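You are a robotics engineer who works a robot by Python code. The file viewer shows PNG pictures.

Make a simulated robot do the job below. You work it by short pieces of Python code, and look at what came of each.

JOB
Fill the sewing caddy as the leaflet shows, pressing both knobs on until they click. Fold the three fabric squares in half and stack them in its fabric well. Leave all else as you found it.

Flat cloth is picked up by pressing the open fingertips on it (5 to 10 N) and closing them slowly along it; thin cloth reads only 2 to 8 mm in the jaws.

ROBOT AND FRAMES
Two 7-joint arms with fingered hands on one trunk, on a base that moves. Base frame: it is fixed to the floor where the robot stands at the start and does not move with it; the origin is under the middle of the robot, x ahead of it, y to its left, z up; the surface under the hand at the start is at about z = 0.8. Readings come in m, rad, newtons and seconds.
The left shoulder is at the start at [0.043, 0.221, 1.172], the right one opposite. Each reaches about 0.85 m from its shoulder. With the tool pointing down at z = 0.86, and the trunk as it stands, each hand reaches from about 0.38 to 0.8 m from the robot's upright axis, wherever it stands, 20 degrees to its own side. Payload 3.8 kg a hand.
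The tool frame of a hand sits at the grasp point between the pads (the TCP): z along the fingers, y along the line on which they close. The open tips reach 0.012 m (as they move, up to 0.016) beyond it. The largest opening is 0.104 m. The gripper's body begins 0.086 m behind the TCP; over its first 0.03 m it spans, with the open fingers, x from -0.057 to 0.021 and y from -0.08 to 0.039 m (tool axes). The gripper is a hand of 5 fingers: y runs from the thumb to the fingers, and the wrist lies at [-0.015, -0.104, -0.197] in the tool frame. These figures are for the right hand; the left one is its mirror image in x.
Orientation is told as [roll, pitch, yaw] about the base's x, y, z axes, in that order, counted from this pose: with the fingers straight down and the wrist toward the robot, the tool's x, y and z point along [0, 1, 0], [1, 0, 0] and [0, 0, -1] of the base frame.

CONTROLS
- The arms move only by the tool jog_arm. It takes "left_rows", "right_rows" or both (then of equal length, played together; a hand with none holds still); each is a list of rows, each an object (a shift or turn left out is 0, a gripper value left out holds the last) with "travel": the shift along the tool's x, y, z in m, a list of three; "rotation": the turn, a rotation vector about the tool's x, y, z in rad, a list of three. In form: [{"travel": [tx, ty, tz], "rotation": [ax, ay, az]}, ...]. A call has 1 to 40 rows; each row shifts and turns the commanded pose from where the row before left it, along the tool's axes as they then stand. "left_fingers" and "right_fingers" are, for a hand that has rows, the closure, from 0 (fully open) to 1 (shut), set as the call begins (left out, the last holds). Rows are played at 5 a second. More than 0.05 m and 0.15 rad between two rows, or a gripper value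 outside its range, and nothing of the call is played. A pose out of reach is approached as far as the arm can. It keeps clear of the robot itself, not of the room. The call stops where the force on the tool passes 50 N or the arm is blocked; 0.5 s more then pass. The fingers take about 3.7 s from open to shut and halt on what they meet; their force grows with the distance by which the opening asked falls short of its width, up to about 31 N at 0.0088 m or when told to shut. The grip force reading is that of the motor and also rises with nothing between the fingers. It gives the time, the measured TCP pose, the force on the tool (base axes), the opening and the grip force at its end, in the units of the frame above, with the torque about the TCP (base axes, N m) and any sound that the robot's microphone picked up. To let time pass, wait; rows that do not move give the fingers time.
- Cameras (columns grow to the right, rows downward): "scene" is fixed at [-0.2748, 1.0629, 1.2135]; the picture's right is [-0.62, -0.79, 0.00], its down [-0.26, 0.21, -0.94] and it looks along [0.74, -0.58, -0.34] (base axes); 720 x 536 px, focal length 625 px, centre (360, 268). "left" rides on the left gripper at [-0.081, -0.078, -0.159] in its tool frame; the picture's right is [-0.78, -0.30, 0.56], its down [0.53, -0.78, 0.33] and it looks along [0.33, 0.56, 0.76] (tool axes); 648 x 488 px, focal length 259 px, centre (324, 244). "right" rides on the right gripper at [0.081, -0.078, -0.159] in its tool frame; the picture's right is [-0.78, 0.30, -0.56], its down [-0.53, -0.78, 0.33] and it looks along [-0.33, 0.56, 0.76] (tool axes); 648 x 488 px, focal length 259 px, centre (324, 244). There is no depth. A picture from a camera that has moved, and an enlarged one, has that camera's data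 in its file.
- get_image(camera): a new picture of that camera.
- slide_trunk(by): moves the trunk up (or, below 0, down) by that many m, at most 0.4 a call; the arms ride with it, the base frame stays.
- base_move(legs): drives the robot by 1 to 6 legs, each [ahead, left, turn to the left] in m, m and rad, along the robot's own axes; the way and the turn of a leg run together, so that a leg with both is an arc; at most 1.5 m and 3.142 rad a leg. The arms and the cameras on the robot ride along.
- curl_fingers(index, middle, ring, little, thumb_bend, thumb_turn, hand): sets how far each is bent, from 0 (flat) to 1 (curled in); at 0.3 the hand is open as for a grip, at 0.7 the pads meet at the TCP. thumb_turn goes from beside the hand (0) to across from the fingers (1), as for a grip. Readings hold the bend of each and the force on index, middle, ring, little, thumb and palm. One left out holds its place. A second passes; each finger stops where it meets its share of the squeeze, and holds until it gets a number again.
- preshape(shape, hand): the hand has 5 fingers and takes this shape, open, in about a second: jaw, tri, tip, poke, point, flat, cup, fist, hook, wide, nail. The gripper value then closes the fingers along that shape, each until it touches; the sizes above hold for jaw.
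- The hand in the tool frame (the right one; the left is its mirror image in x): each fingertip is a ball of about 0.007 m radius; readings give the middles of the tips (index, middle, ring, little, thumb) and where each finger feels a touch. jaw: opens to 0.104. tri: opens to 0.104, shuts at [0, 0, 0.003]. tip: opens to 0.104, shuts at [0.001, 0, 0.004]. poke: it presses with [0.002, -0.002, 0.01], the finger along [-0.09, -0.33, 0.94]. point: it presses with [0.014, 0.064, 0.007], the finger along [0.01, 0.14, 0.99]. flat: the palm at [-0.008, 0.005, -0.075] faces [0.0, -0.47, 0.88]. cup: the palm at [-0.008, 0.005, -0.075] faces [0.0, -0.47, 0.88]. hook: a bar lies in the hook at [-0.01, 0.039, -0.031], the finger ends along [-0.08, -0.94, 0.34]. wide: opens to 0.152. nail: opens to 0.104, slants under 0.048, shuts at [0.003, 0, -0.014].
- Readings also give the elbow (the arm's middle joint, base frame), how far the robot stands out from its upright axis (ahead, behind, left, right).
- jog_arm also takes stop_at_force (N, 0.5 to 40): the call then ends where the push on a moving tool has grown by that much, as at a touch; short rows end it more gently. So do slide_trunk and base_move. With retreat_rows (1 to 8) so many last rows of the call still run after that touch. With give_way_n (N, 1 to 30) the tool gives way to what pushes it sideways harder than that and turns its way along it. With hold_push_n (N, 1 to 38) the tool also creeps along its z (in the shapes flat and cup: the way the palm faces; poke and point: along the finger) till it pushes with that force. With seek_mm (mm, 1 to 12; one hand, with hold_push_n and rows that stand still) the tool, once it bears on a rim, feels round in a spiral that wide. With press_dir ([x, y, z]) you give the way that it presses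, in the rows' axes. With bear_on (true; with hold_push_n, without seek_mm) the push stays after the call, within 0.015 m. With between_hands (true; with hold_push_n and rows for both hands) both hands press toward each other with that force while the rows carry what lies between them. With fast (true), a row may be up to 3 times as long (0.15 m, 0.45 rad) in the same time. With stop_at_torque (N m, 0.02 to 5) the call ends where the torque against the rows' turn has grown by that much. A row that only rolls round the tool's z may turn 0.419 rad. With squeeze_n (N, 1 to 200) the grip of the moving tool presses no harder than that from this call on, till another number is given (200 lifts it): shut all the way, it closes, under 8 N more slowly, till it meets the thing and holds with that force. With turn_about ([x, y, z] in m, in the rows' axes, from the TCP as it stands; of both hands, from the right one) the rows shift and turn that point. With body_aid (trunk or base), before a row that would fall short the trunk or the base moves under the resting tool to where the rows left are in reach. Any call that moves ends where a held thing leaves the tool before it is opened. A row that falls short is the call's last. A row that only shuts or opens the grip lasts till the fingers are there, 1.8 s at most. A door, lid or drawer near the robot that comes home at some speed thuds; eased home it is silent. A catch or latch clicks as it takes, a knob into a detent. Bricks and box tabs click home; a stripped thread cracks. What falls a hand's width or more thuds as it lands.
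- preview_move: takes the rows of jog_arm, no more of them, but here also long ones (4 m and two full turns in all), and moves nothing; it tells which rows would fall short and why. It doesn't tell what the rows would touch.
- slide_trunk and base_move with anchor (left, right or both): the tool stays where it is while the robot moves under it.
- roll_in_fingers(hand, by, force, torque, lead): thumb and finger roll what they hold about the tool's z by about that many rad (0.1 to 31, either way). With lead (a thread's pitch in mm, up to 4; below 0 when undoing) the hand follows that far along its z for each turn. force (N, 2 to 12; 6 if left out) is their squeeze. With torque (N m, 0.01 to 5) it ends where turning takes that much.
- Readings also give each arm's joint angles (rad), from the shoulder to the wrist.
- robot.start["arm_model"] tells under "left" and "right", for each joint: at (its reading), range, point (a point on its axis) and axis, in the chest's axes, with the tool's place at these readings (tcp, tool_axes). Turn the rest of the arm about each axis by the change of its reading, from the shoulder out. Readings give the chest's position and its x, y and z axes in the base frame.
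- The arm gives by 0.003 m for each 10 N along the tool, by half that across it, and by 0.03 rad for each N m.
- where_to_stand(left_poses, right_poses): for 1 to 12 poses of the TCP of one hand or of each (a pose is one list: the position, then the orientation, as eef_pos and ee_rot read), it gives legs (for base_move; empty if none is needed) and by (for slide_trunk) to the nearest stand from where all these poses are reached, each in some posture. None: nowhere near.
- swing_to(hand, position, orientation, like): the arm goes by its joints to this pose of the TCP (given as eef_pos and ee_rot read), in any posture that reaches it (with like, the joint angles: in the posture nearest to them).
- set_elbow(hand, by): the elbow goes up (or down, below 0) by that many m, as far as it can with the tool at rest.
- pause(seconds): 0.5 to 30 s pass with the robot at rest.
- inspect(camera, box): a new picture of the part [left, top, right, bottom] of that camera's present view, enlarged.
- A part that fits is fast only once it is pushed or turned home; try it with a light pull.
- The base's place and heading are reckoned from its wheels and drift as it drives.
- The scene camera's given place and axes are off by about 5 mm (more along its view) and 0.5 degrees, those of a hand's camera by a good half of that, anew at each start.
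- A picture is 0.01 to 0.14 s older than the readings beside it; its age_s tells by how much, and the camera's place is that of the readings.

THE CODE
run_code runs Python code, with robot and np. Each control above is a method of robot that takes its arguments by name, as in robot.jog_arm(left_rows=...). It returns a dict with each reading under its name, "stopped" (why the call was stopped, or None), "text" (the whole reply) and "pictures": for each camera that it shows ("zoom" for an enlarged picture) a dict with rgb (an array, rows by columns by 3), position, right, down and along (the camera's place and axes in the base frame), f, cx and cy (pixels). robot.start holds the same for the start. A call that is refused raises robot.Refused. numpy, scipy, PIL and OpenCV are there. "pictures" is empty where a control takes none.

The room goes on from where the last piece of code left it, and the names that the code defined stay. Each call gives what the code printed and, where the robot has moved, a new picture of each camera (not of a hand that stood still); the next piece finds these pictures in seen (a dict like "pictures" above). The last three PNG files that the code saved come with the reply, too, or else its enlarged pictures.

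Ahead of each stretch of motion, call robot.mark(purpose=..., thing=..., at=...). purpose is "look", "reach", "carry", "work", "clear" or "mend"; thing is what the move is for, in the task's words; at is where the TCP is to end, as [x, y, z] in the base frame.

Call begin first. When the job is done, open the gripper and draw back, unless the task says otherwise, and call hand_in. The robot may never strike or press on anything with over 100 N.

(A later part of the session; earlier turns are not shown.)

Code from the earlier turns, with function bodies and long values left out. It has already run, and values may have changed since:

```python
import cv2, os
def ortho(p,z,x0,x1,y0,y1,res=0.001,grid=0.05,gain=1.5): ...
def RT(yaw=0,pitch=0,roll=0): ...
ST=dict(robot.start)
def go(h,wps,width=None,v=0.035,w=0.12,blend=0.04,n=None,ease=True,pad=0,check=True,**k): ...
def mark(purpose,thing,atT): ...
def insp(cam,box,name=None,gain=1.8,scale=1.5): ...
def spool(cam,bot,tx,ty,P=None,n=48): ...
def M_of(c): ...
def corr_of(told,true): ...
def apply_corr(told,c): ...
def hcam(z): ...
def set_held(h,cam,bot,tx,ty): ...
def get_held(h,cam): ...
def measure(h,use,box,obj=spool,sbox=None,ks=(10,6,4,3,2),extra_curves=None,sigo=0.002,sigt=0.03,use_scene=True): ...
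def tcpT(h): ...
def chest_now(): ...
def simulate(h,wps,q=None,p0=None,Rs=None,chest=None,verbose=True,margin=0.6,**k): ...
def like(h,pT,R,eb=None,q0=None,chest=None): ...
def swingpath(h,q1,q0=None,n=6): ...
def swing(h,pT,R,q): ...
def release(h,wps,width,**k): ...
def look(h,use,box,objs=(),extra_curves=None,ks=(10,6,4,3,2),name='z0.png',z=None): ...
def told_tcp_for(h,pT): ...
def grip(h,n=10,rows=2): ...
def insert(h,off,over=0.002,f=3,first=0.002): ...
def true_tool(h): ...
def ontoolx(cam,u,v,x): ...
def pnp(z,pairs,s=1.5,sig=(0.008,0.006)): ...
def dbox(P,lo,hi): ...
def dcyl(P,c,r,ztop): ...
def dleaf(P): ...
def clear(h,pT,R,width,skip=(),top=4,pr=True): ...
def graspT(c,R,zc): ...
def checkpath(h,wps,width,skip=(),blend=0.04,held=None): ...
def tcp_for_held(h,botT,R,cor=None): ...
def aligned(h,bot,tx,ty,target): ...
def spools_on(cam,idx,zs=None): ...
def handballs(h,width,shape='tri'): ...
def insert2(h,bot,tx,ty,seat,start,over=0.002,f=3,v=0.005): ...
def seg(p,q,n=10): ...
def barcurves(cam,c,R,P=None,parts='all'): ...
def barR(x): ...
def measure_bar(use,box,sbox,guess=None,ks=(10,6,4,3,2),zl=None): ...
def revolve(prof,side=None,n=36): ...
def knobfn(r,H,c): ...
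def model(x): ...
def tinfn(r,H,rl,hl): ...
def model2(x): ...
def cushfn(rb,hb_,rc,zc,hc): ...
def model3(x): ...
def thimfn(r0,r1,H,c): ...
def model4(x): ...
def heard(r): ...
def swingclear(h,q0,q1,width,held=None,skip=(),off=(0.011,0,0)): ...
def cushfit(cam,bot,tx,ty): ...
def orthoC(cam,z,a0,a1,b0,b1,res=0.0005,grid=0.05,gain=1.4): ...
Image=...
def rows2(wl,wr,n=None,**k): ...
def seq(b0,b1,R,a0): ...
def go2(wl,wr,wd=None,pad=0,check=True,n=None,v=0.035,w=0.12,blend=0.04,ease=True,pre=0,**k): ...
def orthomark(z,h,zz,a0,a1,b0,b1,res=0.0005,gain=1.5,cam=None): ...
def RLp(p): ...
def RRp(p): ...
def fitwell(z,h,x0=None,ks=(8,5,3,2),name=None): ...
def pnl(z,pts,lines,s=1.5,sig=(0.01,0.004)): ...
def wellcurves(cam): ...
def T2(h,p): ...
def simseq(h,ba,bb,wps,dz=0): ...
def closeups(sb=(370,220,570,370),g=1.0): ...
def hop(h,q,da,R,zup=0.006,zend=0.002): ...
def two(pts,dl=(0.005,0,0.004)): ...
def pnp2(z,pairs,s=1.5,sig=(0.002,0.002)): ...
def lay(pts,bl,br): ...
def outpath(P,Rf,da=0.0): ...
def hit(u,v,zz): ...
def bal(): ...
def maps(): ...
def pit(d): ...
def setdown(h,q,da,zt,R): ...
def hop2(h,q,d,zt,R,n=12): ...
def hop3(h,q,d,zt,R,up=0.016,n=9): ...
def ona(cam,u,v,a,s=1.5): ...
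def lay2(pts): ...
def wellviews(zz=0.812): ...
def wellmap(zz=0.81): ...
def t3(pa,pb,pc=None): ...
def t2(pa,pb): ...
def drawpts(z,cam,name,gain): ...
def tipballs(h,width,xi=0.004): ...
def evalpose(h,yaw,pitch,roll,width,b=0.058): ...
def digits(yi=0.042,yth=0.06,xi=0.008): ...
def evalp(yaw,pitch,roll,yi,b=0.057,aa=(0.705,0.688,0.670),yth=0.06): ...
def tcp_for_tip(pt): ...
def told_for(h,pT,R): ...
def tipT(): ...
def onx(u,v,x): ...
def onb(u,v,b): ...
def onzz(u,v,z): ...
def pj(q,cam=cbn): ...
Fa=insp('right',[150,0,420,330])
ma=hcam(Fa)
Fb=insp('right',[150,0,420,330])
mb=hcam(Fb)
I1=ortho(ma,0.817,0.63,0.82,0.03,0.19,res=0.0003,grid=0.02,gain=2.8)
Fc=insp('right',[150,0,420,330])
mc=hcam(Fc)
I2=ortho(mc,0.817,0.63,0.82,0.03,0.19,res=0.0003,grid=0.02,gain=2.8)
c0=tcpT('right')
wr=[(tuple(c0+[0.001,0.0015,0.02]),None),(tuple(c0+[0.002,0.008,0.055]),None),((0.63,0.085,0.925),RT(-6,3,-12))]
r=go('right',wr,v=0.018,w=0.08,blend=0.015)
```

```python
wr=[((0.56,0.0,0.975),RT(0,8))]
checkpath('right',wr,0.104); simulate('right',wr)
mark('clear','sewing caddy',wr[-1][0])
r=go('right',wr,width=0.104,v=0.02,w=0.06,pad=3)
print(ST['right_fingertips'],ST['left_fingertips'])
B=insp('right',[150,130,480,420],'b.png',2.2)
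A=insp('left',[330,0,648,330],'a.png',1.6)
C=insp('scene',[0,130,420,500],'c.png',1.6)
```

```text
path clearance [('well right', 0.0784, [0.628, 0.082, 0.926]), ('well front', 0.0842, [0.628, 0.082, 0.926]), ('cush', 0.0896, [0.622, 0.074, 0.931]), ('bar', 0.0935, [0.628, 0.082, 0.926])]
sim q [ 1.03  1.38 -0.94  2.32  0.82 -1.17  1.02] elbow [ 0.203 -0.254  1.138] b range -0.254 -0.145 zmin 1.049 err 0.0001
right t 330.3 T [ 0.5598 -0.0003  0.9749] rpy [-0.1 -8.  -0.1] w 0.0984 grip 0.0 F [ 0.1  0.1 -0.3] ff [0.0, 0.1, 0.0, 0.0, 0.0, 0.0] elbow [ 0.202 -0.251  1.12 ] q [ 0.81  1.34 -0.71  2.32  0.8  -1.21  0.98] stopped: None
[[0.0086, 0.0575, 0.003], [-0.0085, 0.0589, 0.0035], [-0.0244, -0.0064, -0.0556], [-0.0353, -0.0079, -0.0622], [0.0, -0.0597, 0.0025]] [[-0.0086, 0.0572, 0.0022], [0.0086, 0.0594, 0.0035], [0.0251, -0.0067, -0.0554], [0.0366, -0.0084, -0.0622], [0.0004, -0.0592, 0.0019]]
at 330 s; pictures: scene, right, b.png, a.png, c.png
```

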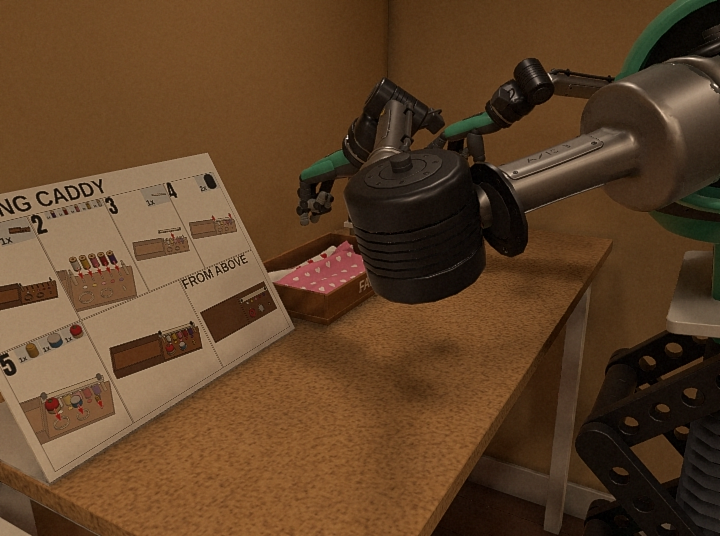

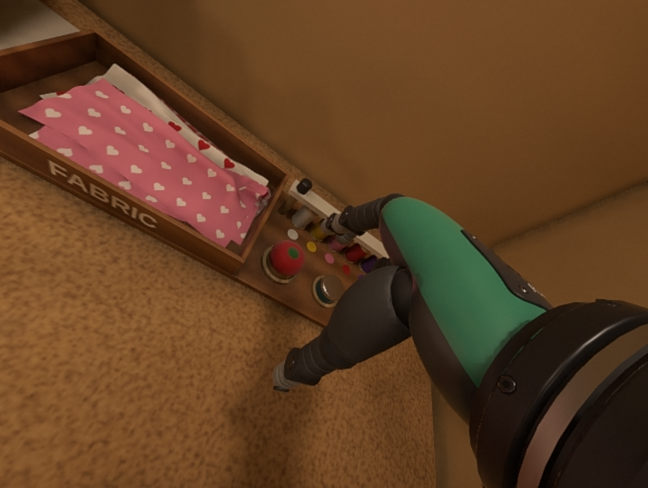

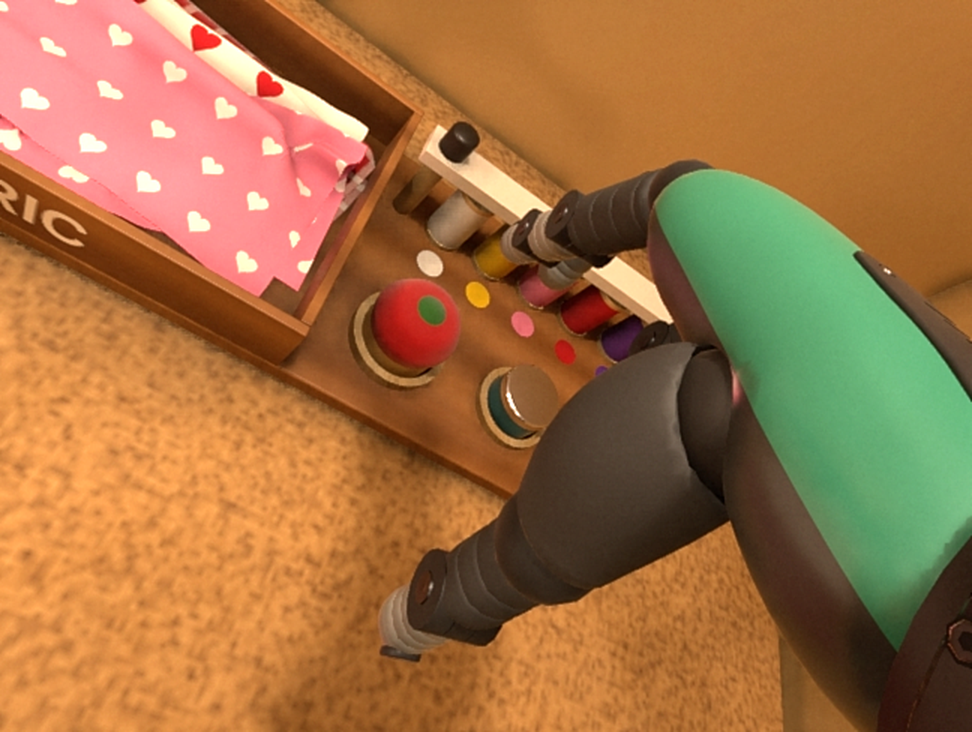

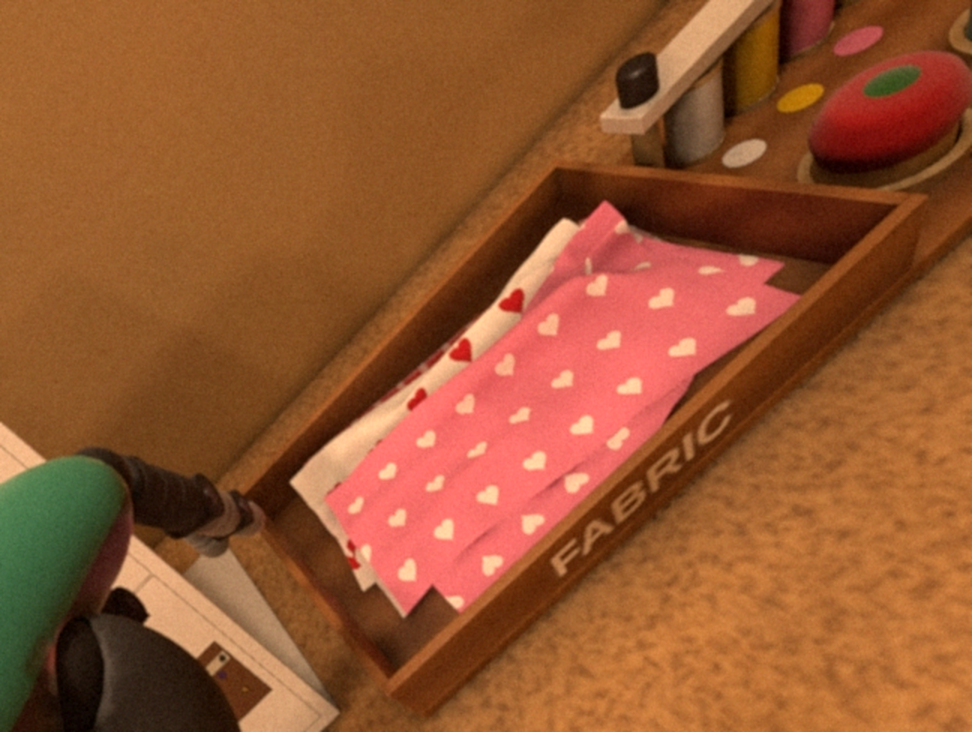

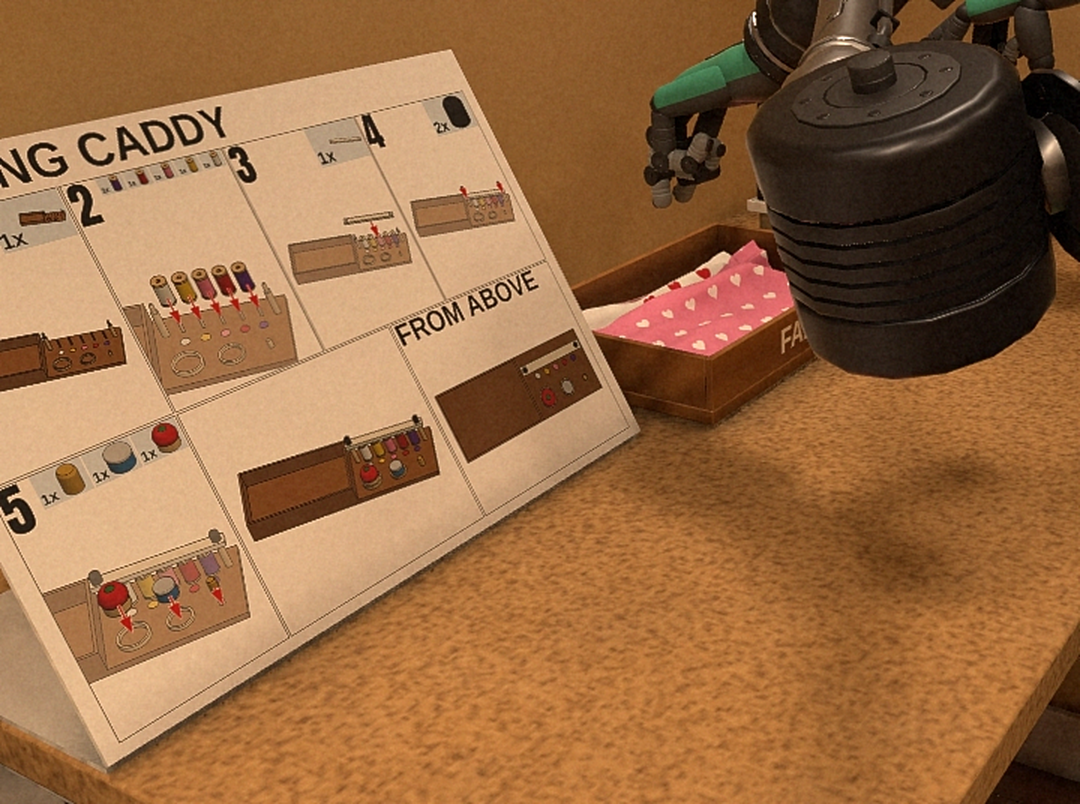

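```python
s0=np.asarray(robot.start['pictures']['scene']['rgb']); s1=np.asarray(robot.get_image(camera='scene')['pictures']['scene']['rgb'])
g=lambda a:cv2.cvtColor(a.astype(np.uint8),cv2.COLOR_RGB2GRAY).astype(np.float32)
for name,(x0,y0,x1,y1) in dict(leaflet=(10,190,200,400),caddy=(296,292,345,328)).items():
    print(name,cv2.phaseCorrelate(g(s0)[y0:y1,x0:x1].copy(),g(s1)[y0:y1,x0:x1].copy(),cv2.createHanningWindow((x1-x0,y1-y0),cv2.CV_32F)))
Image.fromarray(np.clip(np.concatenate([s0,s1],1)*1.5,0,255).astype(np.uint8)).save('o.png')
B=insp('right',[255,165,405,315],'b.png',2.4)
```

```text
leaflet ((-0.016750563036211474, 0.003958748146530411), 0.988984990451071)
caddy ((-0.06964498151207721, -0.09019250640729837), 0.902695410516527)
at 330 s; pictures: o.png, b.png
```

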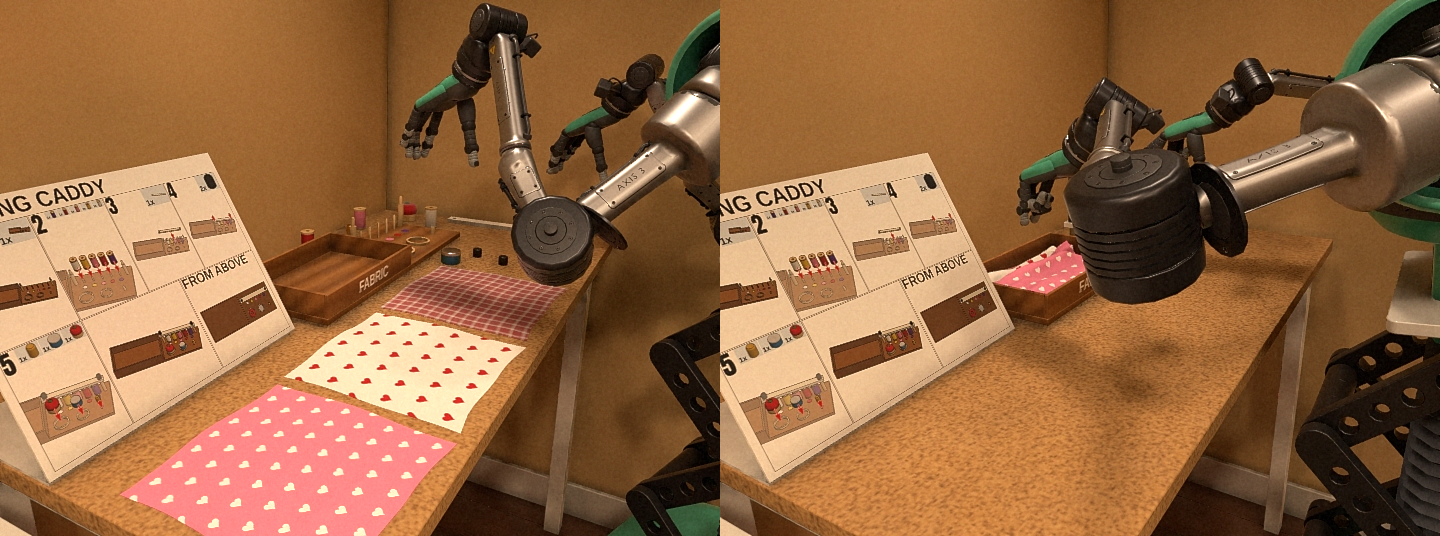

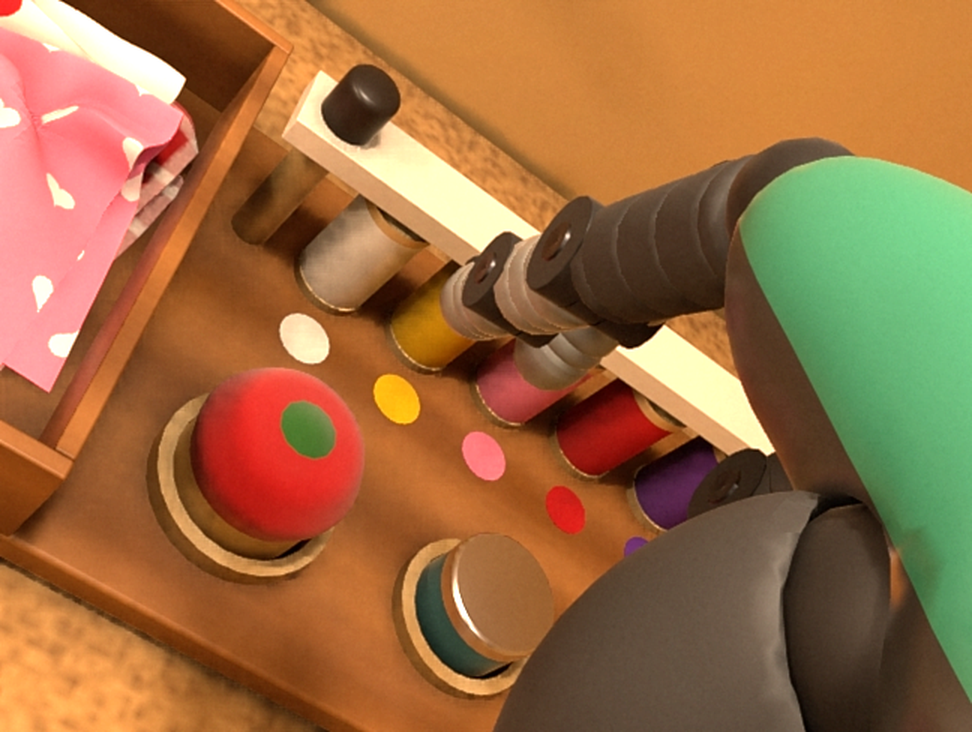

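Request:
hand_in()

```text
Handed in.
```

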